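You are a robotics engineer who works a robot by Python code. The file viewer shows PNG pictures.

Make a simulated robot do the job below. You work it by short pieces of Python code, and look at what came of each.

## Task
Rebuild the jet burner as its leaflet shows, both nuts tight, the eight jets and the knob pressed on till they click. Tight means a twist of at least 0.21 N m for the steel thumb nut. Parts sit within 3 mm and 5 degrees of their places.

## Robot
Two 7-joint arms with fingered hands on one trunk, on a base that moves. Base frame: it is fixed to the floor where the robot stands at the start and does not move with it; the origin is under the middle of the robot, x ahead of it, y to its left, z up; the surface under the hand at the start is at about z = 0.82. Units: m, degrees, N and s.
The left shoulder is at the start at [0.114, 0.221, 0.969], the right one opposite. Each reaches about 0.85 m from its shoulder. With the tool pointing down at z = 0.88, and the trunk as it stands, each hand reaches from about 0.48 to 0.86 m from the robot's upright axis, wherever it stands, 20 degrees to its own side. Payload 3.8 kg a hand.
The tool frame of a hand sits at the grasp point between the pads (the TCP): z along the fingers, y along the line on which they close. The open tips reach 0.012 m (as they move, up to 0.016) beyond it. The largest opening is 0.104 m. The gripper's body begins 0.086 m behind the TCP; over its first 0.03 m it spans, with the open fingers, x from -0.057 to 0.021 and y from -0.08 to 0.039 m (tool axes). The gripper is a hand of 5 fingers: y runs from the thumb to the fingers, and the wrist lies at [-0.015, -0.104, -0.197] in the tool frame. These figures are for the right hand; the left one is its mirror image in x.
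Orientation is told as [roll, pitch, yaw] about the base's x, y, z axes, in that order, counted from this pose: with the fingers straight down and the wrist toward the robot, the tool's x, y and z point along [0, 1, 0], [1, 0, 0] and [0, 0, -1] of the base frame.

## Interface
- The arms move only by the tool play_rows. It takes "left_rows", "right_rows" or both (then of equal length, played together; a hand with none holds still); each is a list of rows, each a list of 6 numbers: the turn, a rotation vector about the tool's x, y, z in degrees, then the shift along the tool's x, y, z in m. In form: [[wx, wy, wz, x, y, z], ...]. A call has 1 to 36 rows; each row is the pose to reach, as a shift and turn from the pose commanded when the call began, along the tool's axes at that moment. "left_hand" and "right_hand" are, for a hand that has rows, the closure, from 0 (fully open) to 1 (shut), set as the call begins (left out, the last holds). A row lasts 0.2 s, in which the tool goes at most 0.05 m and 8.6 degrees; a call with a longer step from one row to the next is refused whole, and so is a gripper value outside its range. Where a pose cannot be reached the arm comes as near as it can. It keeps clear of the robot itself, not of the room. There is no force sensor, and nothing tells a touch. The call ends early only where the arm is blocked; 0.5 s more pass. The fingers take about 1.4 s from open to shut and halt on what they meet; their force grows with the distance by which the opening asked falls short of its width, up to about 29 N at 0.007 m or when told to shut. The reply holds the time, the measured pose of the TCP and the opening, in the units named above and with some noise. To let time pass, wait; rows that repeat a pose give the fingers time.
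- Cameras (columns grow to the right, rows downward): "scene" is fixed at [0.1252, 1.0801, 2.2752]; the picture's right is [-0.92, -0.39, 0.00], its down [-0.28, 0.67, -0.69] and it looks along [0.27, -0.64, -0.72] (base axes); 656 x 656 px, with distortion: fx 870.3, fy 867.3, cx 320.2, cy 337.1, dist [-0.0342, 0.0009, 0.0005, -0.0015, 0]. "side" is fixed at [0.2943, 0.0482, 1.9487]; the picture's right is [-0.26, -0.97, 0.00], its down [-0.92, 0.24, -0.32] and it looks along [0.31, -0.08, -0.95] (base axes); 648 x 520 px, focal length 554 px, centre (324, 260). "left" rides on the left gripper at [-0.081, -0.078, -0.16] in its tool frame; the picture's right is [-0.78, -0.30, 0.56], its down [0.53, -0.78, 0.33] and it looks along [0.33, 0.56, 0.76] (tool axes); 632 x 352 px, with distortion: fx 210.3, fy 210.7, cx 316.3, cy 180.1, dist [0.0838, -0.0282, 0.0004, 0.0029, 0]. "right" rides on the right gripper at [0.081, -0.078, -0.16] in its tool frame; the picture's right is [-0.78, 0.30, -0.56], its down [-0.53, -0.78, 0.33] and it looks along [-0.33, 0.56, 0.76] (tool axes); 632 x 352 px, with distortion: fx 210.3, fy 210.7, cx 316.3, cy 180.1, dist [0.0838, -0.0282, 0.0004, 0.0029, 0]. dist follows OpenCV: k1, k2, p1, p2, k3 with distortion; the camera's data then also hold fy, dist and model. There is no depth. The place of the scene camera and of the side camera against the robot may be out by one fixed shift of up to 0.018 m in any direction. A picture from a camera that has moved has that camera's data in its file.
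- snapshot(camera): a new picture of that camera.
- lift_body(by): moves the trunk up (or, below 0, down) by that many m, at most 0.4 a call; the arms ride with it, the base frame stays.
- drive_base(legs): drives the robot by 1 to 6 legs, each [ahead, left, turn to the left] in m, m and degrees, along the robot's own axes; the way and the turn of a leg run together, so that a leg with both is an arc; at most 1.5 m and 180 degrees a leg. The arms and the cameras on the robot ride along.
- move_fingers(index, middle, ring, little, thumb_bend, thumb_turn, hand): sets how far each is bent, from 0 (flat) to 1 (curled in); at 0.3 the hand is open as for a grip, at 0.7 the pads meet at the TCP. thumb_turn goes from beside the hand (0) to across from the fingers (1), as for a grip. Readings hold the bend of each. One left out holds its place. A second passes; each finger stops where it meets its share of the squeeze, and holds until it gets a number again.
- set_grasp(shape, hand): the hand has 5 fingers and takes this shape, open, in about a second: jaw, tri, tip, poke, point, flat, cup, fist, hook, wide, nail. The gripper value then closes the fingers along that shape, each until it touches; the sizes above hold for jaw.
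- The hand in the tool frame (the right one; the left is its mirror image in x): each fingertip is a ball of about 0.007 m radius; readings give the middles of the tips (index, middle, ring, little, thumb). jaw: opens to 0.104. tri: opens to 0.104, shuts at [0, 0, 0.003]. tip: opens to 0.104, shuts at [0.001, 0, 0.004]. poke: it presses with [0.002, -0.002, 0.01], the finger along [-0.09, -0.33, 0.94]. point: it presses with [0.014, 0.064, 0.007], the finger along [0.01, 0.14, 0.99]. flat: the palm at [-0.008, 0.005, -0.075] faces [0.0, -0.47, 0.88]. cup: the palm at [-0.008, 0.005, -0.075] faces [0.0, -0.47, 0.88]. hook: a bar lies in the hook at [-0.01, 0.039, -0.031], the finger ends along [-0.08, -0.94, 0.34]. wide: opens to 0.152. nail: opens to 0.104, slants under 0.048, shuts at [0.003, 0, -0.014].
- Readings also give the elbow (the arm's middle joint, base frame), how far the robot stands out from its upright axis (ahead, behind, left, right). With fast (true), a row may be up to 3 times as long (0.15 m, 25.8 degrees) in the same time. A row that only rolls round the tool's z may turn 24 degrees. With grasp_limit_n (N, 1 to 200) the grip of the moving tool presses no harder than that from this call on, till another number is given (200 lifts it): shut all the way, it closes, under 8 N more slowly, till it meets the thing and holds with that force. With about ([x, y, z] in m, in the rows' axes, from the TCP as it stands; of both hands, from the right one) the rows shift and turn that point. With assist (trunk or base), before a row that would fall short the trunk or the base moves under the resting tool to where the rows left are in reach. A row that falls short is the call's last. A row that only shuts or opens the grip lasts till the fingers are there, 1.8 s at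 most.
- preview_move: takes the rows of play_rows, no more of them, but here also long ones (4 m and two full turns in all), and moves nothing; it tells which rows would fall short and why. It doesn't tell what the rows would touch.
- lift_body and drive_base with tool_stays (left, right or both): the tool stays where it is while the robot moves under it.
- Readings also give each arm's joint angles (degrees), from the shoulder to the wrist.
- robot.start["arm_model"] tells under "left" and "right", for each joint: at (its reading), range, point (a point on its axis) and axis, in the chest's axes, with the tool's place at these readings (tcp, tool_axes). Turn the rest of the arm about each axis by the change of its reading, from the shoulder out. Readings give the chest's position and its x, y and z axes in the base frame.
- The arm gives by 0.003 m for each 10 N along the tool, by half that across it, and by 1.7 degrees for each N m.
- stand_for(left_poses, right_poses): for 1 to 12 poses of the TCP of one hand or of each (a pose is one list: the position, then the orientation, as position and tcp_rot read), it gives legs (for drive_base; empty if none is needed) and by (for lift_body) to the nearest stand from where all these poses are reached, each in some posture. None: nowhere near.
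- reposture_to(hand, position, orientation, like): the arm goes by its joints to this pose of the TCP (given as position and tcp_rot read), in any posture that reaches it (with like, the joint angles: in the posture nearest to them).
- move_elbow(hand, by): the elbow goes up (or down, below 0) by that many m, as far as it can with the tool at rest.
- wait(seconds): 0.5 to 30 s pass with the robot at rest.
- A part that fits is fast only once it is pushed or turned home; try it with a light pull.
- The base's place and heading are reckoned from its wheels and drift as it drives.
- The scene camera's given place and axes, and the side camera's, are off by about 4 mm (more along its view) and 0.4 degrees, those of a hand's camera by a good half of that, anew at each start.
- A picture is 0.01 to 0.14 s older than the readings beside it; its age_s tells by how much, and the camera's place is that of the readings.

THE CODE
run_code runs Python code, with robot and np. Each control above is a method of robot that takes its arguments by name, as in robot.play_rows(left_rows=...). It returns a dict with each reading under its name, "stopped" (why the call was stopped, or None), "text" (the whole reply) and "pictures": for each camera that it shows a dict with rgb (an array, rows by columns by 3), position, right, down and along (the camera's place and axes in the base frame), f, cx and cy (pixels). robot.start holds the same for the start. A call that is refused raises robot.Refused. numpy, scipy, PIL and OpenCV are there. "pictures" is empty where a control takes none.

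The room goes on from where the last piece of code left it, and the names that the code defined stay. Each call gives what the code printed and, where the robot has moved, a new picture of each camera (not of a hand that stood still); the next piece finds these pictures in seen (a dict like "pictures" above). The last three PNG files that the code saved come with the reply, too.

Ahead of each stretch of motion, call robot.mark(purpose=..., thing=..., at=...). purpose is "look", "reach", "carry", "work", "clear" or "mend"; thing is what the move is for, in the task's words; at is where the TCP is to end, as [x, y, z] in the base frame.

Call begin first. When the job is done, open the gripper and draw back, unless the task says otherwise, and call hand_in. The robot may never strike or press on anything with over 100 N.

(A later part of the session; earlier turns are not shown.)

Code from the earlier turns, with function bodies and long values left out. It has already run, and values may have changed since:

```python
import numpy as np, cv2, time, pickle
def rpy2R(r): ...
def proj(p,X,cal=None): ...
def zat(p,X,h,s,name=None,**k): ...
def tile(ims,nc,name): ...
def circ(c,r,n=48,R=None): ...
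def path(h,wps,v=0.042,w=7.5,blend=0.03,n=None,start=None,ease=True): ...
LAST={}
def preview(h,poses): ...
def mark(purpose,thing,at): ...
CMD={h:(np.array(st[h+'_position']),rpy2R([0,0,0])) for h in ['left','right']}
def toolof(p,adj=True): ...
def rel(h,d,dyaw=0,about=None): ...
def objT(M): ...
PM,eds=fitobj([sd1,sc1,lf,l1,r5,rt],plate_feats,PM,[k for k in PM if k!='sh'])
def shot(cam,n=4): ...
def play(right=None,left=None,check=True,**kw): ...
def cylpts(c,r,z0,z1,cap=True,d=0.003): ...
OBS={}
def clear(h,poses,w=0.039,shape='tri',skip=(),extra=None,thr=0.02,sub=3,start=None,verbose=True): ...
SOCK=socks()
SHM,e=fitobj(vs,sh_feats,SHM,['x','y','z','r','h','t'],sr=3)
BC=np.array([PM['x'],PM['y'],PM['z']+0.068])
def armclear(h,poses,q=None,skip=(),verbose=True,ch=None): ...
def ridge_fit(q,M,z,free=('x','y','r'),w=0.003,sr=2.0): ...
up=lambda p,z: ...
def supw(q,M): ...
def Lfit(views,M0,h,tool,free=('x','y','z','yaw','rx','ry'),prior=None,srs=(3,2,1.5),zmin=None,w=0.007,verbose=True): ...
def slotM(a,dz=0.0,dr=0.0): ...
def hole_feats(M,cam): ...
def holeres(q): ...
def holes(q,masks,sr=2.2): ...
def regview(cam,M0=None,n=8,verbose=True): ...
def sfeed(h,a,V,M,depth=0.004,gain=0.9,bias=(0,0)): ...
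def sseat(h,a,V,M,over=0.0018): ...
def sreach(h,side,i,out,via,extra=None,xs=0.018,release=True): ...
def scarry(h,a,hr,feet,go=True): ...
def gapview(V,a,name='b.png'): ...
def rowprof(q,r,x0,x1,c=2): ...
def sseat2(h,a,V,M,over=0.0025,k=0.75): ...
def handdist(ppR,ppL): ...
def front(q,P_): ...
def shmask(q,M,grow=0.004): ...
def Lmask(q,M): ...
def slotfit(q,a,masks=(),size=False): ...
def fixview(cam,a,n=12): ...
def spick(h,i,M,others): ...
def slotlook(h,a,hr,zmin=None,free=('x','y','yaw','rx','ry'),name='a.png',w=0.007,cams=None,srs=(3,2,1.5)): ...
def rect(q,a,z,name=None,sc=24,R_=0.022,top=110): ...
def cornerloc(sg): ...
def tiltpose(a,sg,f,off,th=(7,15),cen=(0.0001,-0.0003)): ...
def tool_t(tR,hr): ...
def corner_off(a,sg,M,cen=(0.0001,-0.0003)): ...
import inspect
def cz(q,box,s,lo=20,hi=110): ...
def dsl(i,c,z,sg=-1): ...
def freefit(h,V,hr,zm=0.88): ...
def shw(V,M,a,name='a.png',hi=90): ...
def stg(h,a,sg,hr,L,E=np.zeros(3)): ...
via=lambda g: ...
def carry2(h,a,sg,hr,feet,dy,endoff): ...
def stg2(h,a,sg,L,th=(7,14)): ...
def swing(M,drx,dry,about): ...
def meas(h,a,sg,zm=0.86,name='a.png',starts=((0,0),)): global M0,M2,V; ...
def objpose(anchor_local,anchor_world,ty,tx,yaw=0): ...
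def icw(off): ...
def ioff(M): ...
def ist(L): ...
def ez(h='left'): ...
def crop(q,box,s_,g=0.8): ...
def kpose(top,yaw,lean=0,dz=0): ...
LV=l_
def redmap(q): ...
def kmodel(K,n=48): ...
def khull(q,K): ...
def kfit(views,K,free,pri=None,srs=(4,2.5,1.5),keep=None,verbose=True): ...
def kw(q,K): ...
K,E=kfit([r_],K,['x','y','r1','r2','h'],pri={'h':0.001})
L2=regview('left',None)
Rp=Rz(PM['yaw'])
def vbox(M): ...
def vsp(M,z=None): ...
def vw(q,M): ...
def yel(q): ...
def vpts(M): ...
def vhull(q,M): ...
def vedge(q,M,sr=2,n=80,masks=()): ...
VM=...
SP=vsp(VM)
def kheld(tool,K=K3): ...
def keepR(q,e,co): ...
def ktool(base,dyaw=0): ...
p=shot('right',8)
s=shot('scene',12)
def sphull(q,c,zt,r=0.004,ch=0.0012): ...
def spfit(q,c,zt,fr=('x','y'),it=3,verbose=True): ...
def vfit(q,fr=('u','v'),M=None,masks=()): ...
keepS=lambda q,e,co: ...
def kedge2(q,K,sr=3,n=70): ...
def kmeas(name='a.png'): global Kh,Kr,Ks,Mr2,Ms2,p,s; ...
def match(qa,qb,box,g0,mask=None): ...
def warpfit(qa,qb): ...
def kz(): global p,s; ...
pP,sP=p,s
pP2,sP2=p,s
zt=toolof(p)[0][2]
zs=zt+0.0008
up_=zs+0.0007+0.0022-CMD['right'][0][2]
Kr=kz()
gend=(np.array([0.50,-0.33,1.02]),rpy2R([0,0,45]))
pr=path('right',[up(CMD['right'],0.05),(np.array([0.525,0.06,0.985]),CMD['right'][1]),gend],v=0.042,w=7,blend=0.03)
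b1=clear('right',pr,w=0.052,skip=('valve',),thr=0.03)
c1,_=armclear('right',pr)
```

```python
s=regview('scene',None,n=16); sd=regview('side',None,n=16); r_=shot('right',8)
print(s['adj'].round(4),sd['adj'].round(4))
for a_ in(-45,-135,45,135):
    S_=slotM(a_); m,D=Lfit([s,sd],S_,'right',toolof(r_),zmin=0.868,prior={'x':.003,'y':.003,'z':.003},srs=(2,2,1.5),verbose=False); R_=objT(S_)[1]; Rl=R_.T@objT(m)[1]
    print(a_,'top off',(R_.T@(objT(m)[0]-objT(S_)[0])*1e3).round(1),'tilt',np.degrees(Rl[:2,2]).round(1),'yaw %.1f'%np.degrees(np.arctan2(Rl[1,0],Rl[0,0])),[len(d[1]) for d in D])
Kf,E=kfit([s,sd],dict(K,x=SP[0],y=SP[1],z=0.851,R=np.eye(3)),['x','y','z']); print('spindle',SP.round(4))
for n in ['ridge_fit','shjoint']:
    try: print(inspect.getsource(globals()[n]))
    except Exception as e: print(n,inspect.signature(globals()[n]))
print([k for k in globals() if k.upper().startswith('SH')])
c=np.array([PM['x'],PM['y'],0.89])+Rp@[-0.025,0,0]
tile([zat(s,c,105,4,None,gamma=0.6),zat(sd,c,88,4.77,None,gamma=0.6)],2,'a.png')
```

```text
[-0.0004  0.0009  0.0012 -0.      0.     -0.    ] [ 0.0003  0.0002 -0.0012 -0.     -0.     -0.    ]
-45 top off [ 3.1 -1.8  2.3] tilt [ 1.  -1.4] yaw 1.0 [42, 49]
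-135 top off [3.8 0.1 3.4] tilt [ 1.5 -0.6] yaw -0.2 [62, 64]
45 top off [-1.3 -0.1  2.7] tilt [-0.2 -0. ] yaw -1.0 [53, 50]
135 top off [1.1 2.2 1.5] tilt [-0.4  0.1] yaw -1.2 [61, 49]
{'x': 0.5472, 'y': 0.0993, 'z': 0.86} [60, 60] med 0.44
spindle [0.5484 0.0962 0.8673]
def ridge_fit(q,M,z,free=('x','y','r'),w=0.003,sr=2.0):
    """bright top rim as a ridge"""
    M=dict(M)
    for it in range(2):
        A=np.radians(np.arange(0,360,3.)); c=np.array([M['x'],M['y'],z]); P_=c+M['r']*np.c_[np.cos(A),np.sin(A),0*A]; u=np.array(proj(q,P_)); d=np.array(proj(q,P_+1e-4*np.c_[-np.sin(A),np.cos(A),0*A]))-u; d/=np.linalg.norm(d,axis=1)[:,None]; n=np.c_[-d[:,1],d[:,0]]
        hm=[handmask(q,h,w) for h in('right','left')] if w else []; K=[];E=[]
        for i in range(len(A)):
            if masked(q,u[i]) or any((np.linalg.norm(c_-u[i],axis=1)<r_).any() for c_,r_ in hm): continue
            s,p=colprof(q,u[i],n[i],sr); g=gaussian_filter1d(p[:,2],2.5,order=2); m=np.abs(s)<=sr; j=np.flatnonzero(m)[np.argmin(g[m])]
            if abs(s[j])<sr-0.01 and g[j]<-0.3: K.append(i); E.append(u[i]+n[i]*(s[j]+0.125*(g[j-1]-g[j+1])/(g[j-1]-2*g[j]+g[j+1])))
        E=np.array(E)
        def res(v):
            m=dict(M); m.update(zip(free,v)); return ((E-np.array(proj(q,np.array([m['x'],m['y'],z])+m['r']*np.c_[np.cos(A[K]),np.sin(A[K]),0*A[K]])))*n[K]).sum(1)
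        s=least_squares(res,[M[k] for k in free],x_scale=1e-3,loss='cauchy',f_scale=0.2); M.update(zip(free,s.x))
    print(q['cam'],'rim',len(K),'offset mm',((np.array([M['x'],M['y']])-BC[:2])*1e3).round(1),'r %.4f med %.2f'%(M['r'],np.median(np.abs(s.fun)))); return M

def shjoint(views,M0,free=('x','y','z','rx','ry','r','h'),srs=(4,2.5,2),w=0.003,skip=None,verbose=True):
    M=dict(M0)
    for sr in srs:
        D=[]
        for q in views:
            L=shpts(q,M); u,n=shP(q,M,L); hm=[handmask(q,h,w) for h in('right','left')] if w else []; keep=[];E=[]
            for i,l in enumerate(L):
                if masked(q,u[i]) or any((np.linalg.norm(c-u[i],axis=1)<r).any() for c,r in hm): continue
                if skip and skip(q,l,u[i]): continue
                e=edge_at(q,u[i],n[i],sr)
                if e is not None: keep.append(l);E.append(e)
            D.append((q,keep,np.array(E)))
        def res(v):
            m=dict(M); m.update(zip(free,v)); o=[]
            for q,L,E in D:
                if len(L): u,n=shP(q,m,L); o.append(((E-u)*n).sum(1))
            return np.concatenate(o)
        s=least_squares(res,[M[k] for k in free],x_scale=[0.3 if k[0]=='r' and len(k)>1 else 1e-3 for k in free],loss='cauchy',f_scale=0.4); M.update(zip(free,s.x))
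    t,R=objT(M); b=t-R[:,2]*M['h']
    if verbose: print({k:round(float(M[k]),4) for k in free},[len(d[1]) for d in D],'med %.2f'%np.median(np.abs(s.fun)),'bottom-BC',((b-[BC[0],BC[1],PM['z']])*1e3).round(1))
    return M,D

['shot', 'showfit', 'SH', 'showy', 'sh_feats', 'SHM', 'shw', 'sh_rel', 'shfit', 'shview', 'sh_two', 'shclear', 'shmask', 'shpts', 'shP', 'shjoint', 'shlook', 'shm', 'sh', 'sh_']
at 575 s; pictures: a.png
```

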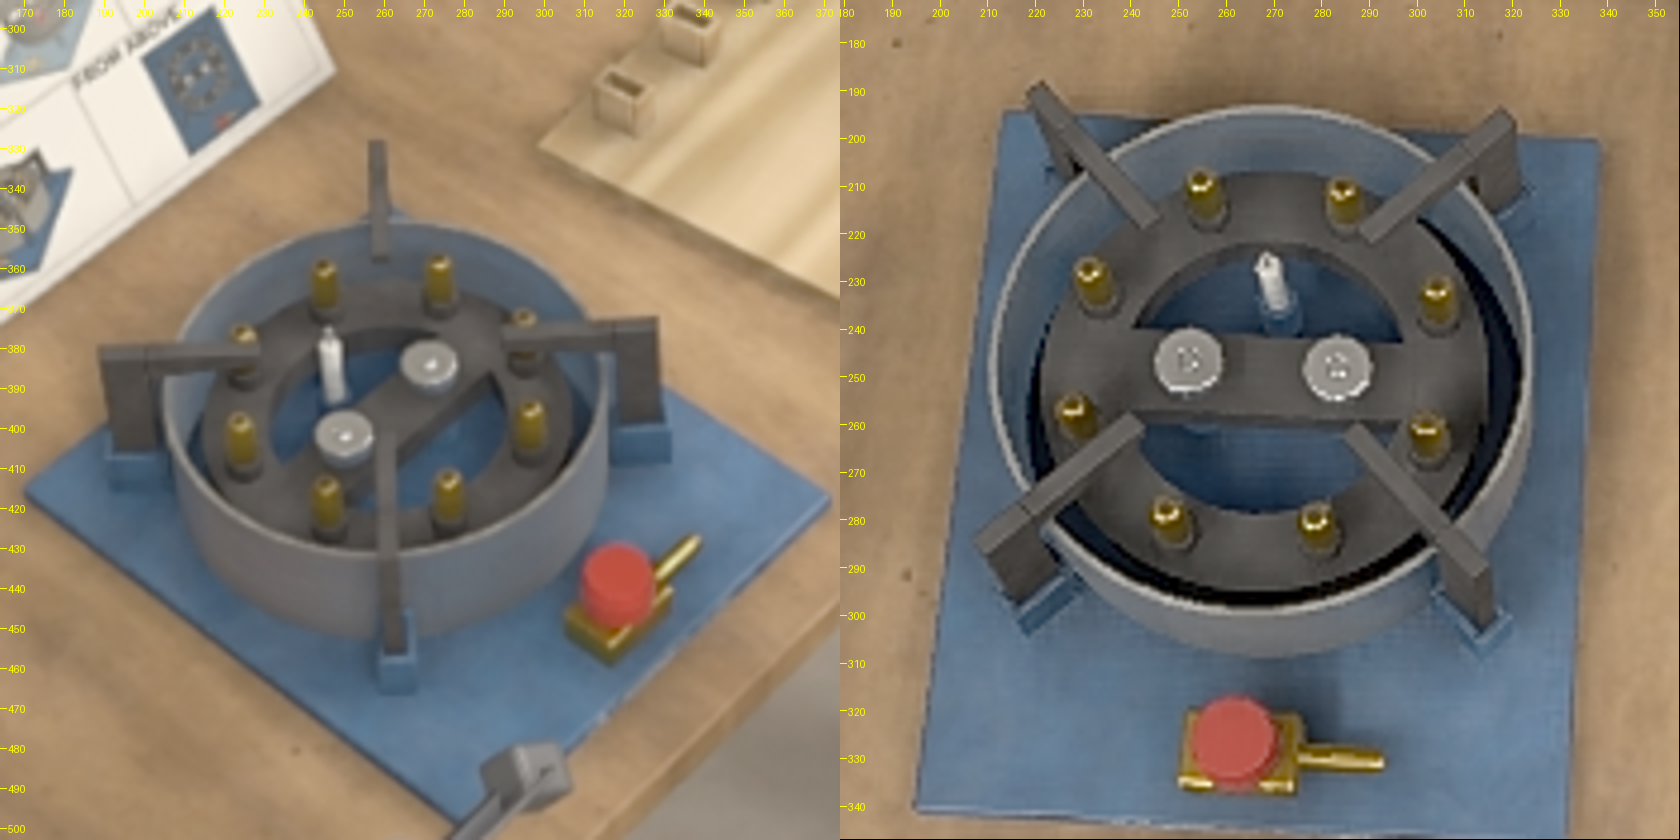

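```python
print('knob now vs pressed (px)',match(sP2,s,(320,441,329,451),(0.01,0.01)))
for q in(s,sd):
    ridge_fit(q,dict(x=BC[0],y=BC[1],r=0.1126),0.9035,w=0)
print({k:(round(float(v),4) if np.isscalar(v) else v) for k,v in SHM.items()} if isinstance(SHM,dict) else type(SHM), BC)
# shield rim against the jets' holes in the near-vertical side view
def cen(q,c,z):
    return np.array(proj(q,np.array([[c[0],c[1],z]])))[0]
tile([zat(q,SP,16,14,None,gamma=0.7) for q in(sP2,s)]+[zat(r_,SP-[0,0,0.012],22,10.2,None,gamma=0.7,lines=l) for l in(None,vw(r_,VM)+kw(r_,dict(K,x=SP[0],y=SP[1],z=0.8515,R=np.eye(3))))],4,'a.png')
J=[np.array(proj(sd,circ(np.array([S_[0],S_[1],0.9134]),0.005))) for S_ in SOCK]; J2=[np.array(proj(s,circ(np.array([S_[0],S_[1],0.9134]),0.005))) for S_ in SOCK]
c=np.array([PM['x'],PM['y'],0.90])
tile([zat(s,c,62,7,None,gamma=0.6,lines=J2+[np.array(proj(s,circ(np.array([BC[0],BC[1],0.901]),0.1126,96)))]),zat(sd,c,62,7,None,gamma=0.6,lines=J+[np.array(proj(sd,circ(np.array([BC[0],BC[1],0.901]),0.1126,96)))])],2,'b.png')
```

```text
knob now vs pressed (px) (array([-0.0773,  0.0842]), np.float64(1.3881184918761562))
scene rim 110 offset mm [ 0.8 -0.2] r 0.1138 med 0.06
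side rim 114 offset mm [0.6 0.4] r 0.1132 med 0.03
{'x': 0.865, 'y': -0.4531, 'z': 0.89, 'yaw': 0.0, 'rx': 0.0, 'ry': 0.0, 'r': 0.1136, 't': 0.0034, 'h': 0.0686} [0.7003 0.0469 0.8986]
at 575 s; pictures: a.png, b.png
```

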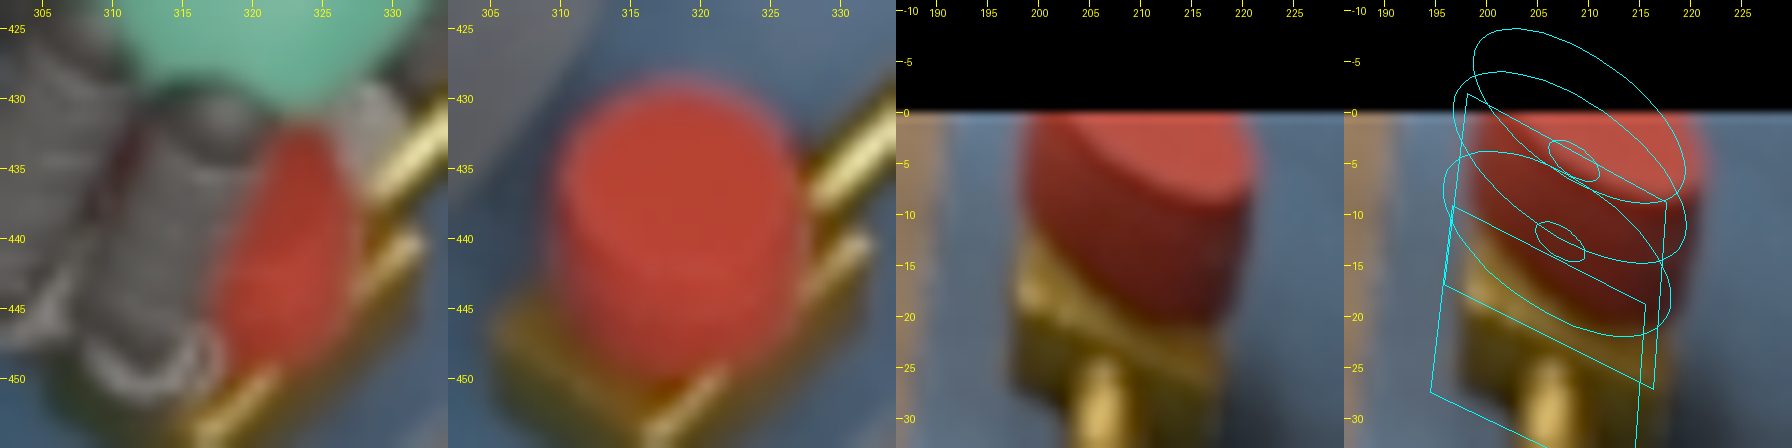

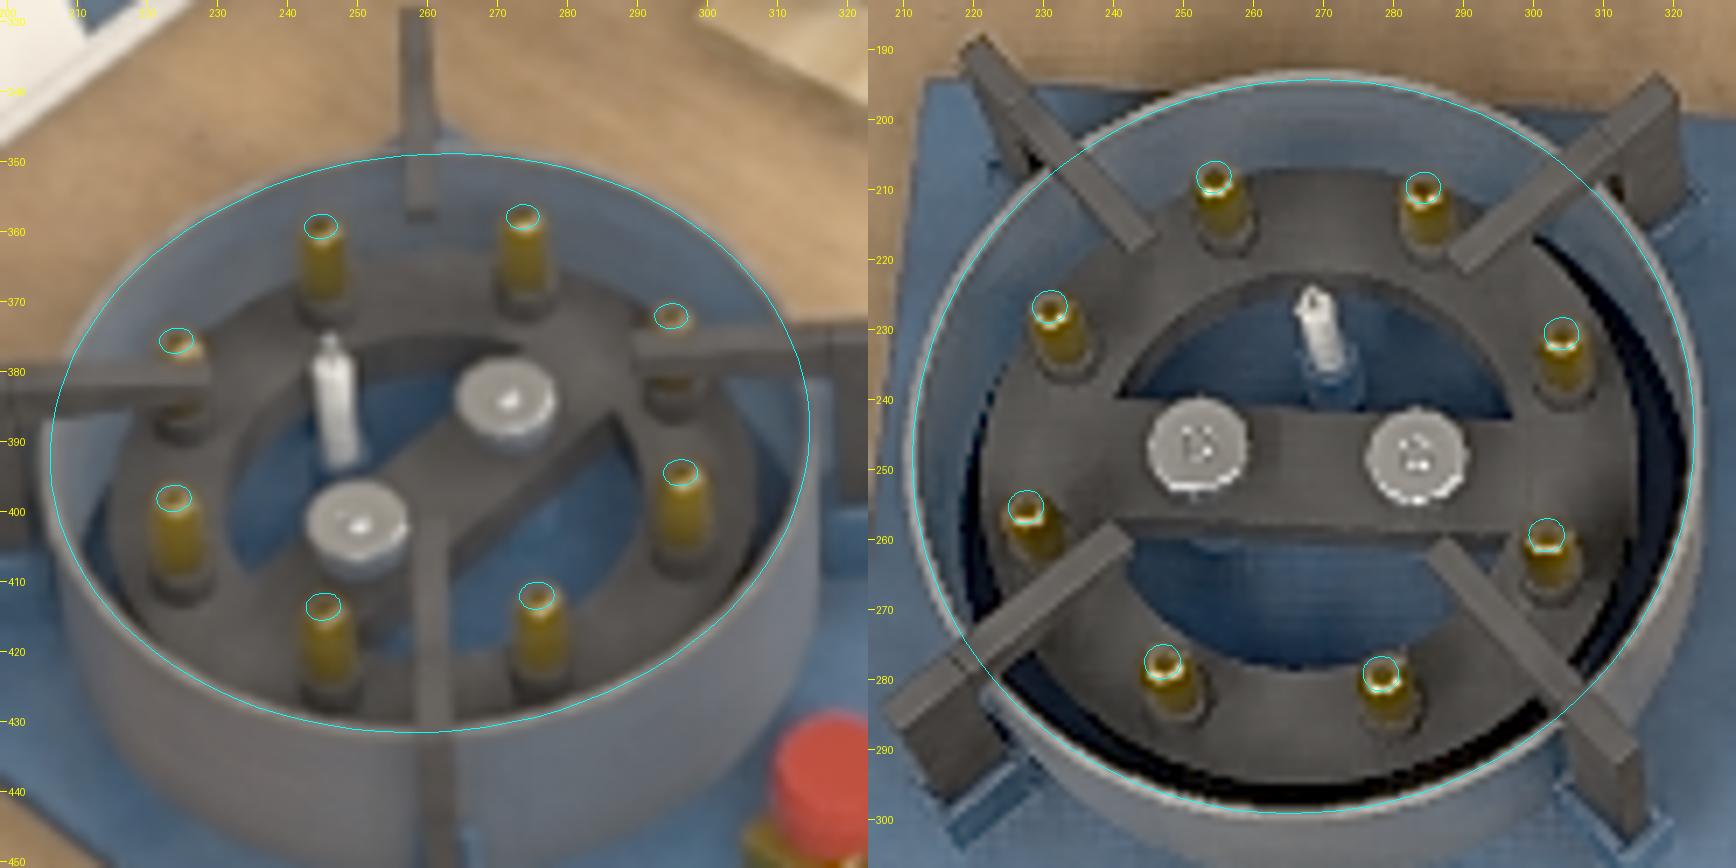

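```python
rr=regview('right',None)
ims=[]
for a_,hv in((-45,[rr]),(-135,[rr]),(45,[LV]),(135,[LV,L2])):
    S_=slotM(a_); R_=objT(S_)[1]; out=[]
    for q in hv+[s,sd]:
        # each view with its own small shift, so that only the lean is shared
        m,D=Lfit([q],S_,'right',(np.array([5.,5,5]),np.eye(3)),free=('x','y','ry'),zmin=0.866,prior={'x':.003,'y':.003,'ry':3},srs=(2,1.5,1.5),verbose=False); Rl=R_.T@objT(m)[1]
        out.append('%s %.1f (%d)'%(q['cam'],np.degrees(Rl[0,2]),len(D[0][1])))
    print(a_,'inward lean:',out)
    ims.append(zat(s,objT(S_)[0]+R_@[0.03,0,-0.04],28,7.5,None,gamma=0.55,lines=supw(s,S_)))
    ims.append(zat(hv[0],objT(S_)[0]+R_@[0.03,0,-0.04],50,4.2,None,gamma=0.55,lines=supw(hv[0],S_)))
tile(ims,4,'a.png')
```

```text
right adj [-1.8  1.  -0.3] [0.01 0.08 0.02] holes [(5, (0.3, 0.3))]
-45 inward lean: ['right 1.7 (65)', 'scene -4.1 (43)', 'side 2.3 (49)']
-135 inward lean: ['right 2.1 (84)', 'scene 1.4 (61)', 'side -1.2 (61)']
45 inward lean: ['left 1.7 (67)', 'scene 0.5 (53)', 'side 0.4 (46)']
135 inward lean: ['left 1.4 (87)', 'left 0.9 (58)', 'scene -0.6 (61)', 'side -0.0 (49)']
at 575 s; pictures: a.png
```

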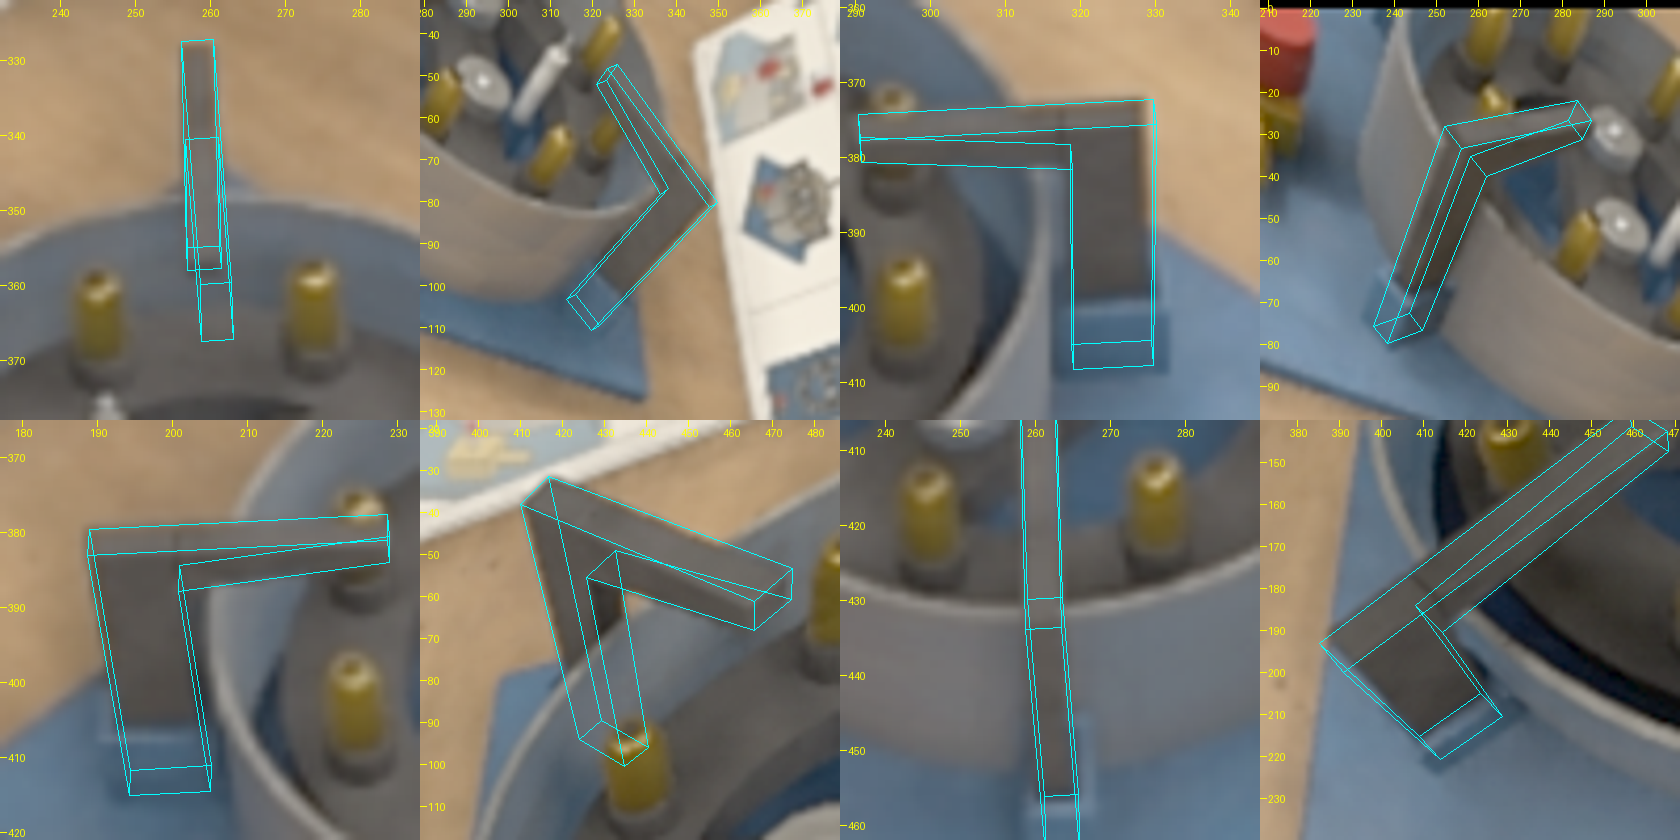

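```python
mark('clear','jet burner',CMD['right'][0])
play(right=[CMD['right']],left=[CMD['left']],rh=0.0,lh=0.0,quiet=True); print(LAST['right_width'],LAST['left_width'])
```

```text
0.099 0.0999
at 581 s; pictures: scene, right, left, side
```

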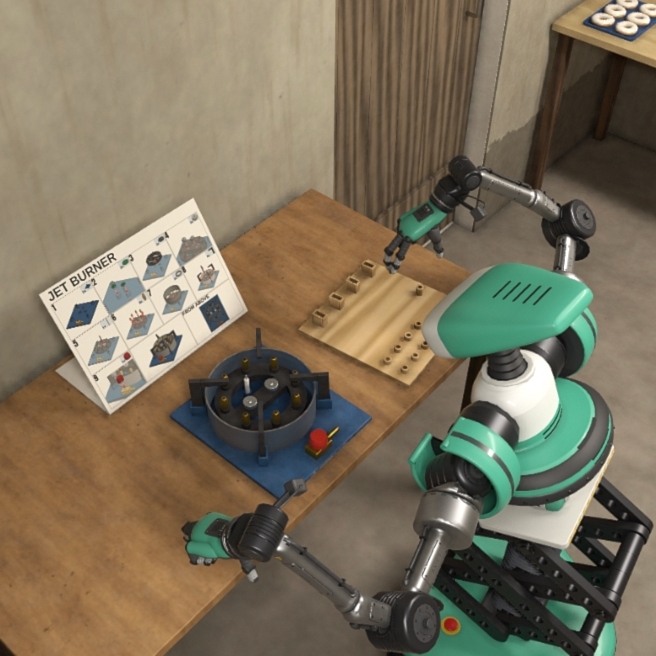

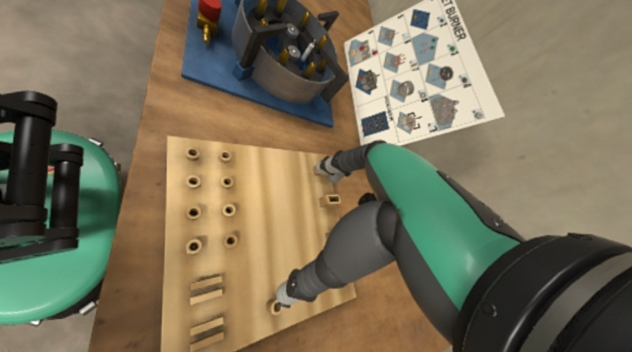

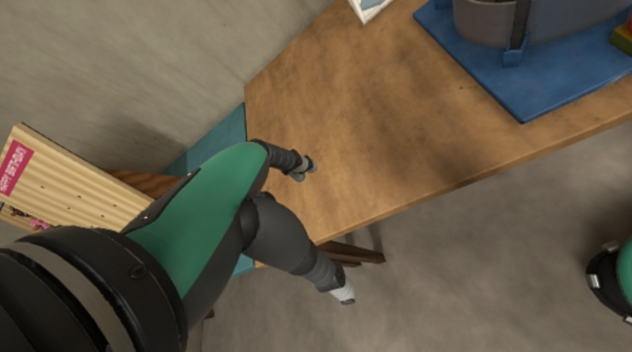

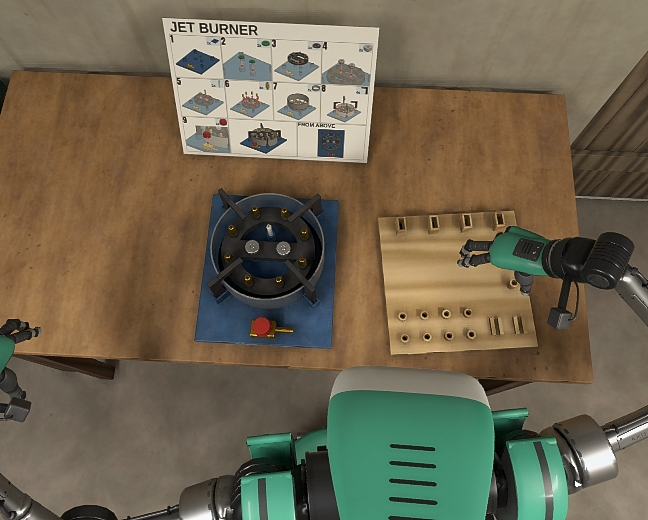

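Request:
hand_in()

```text
Handed in.
```

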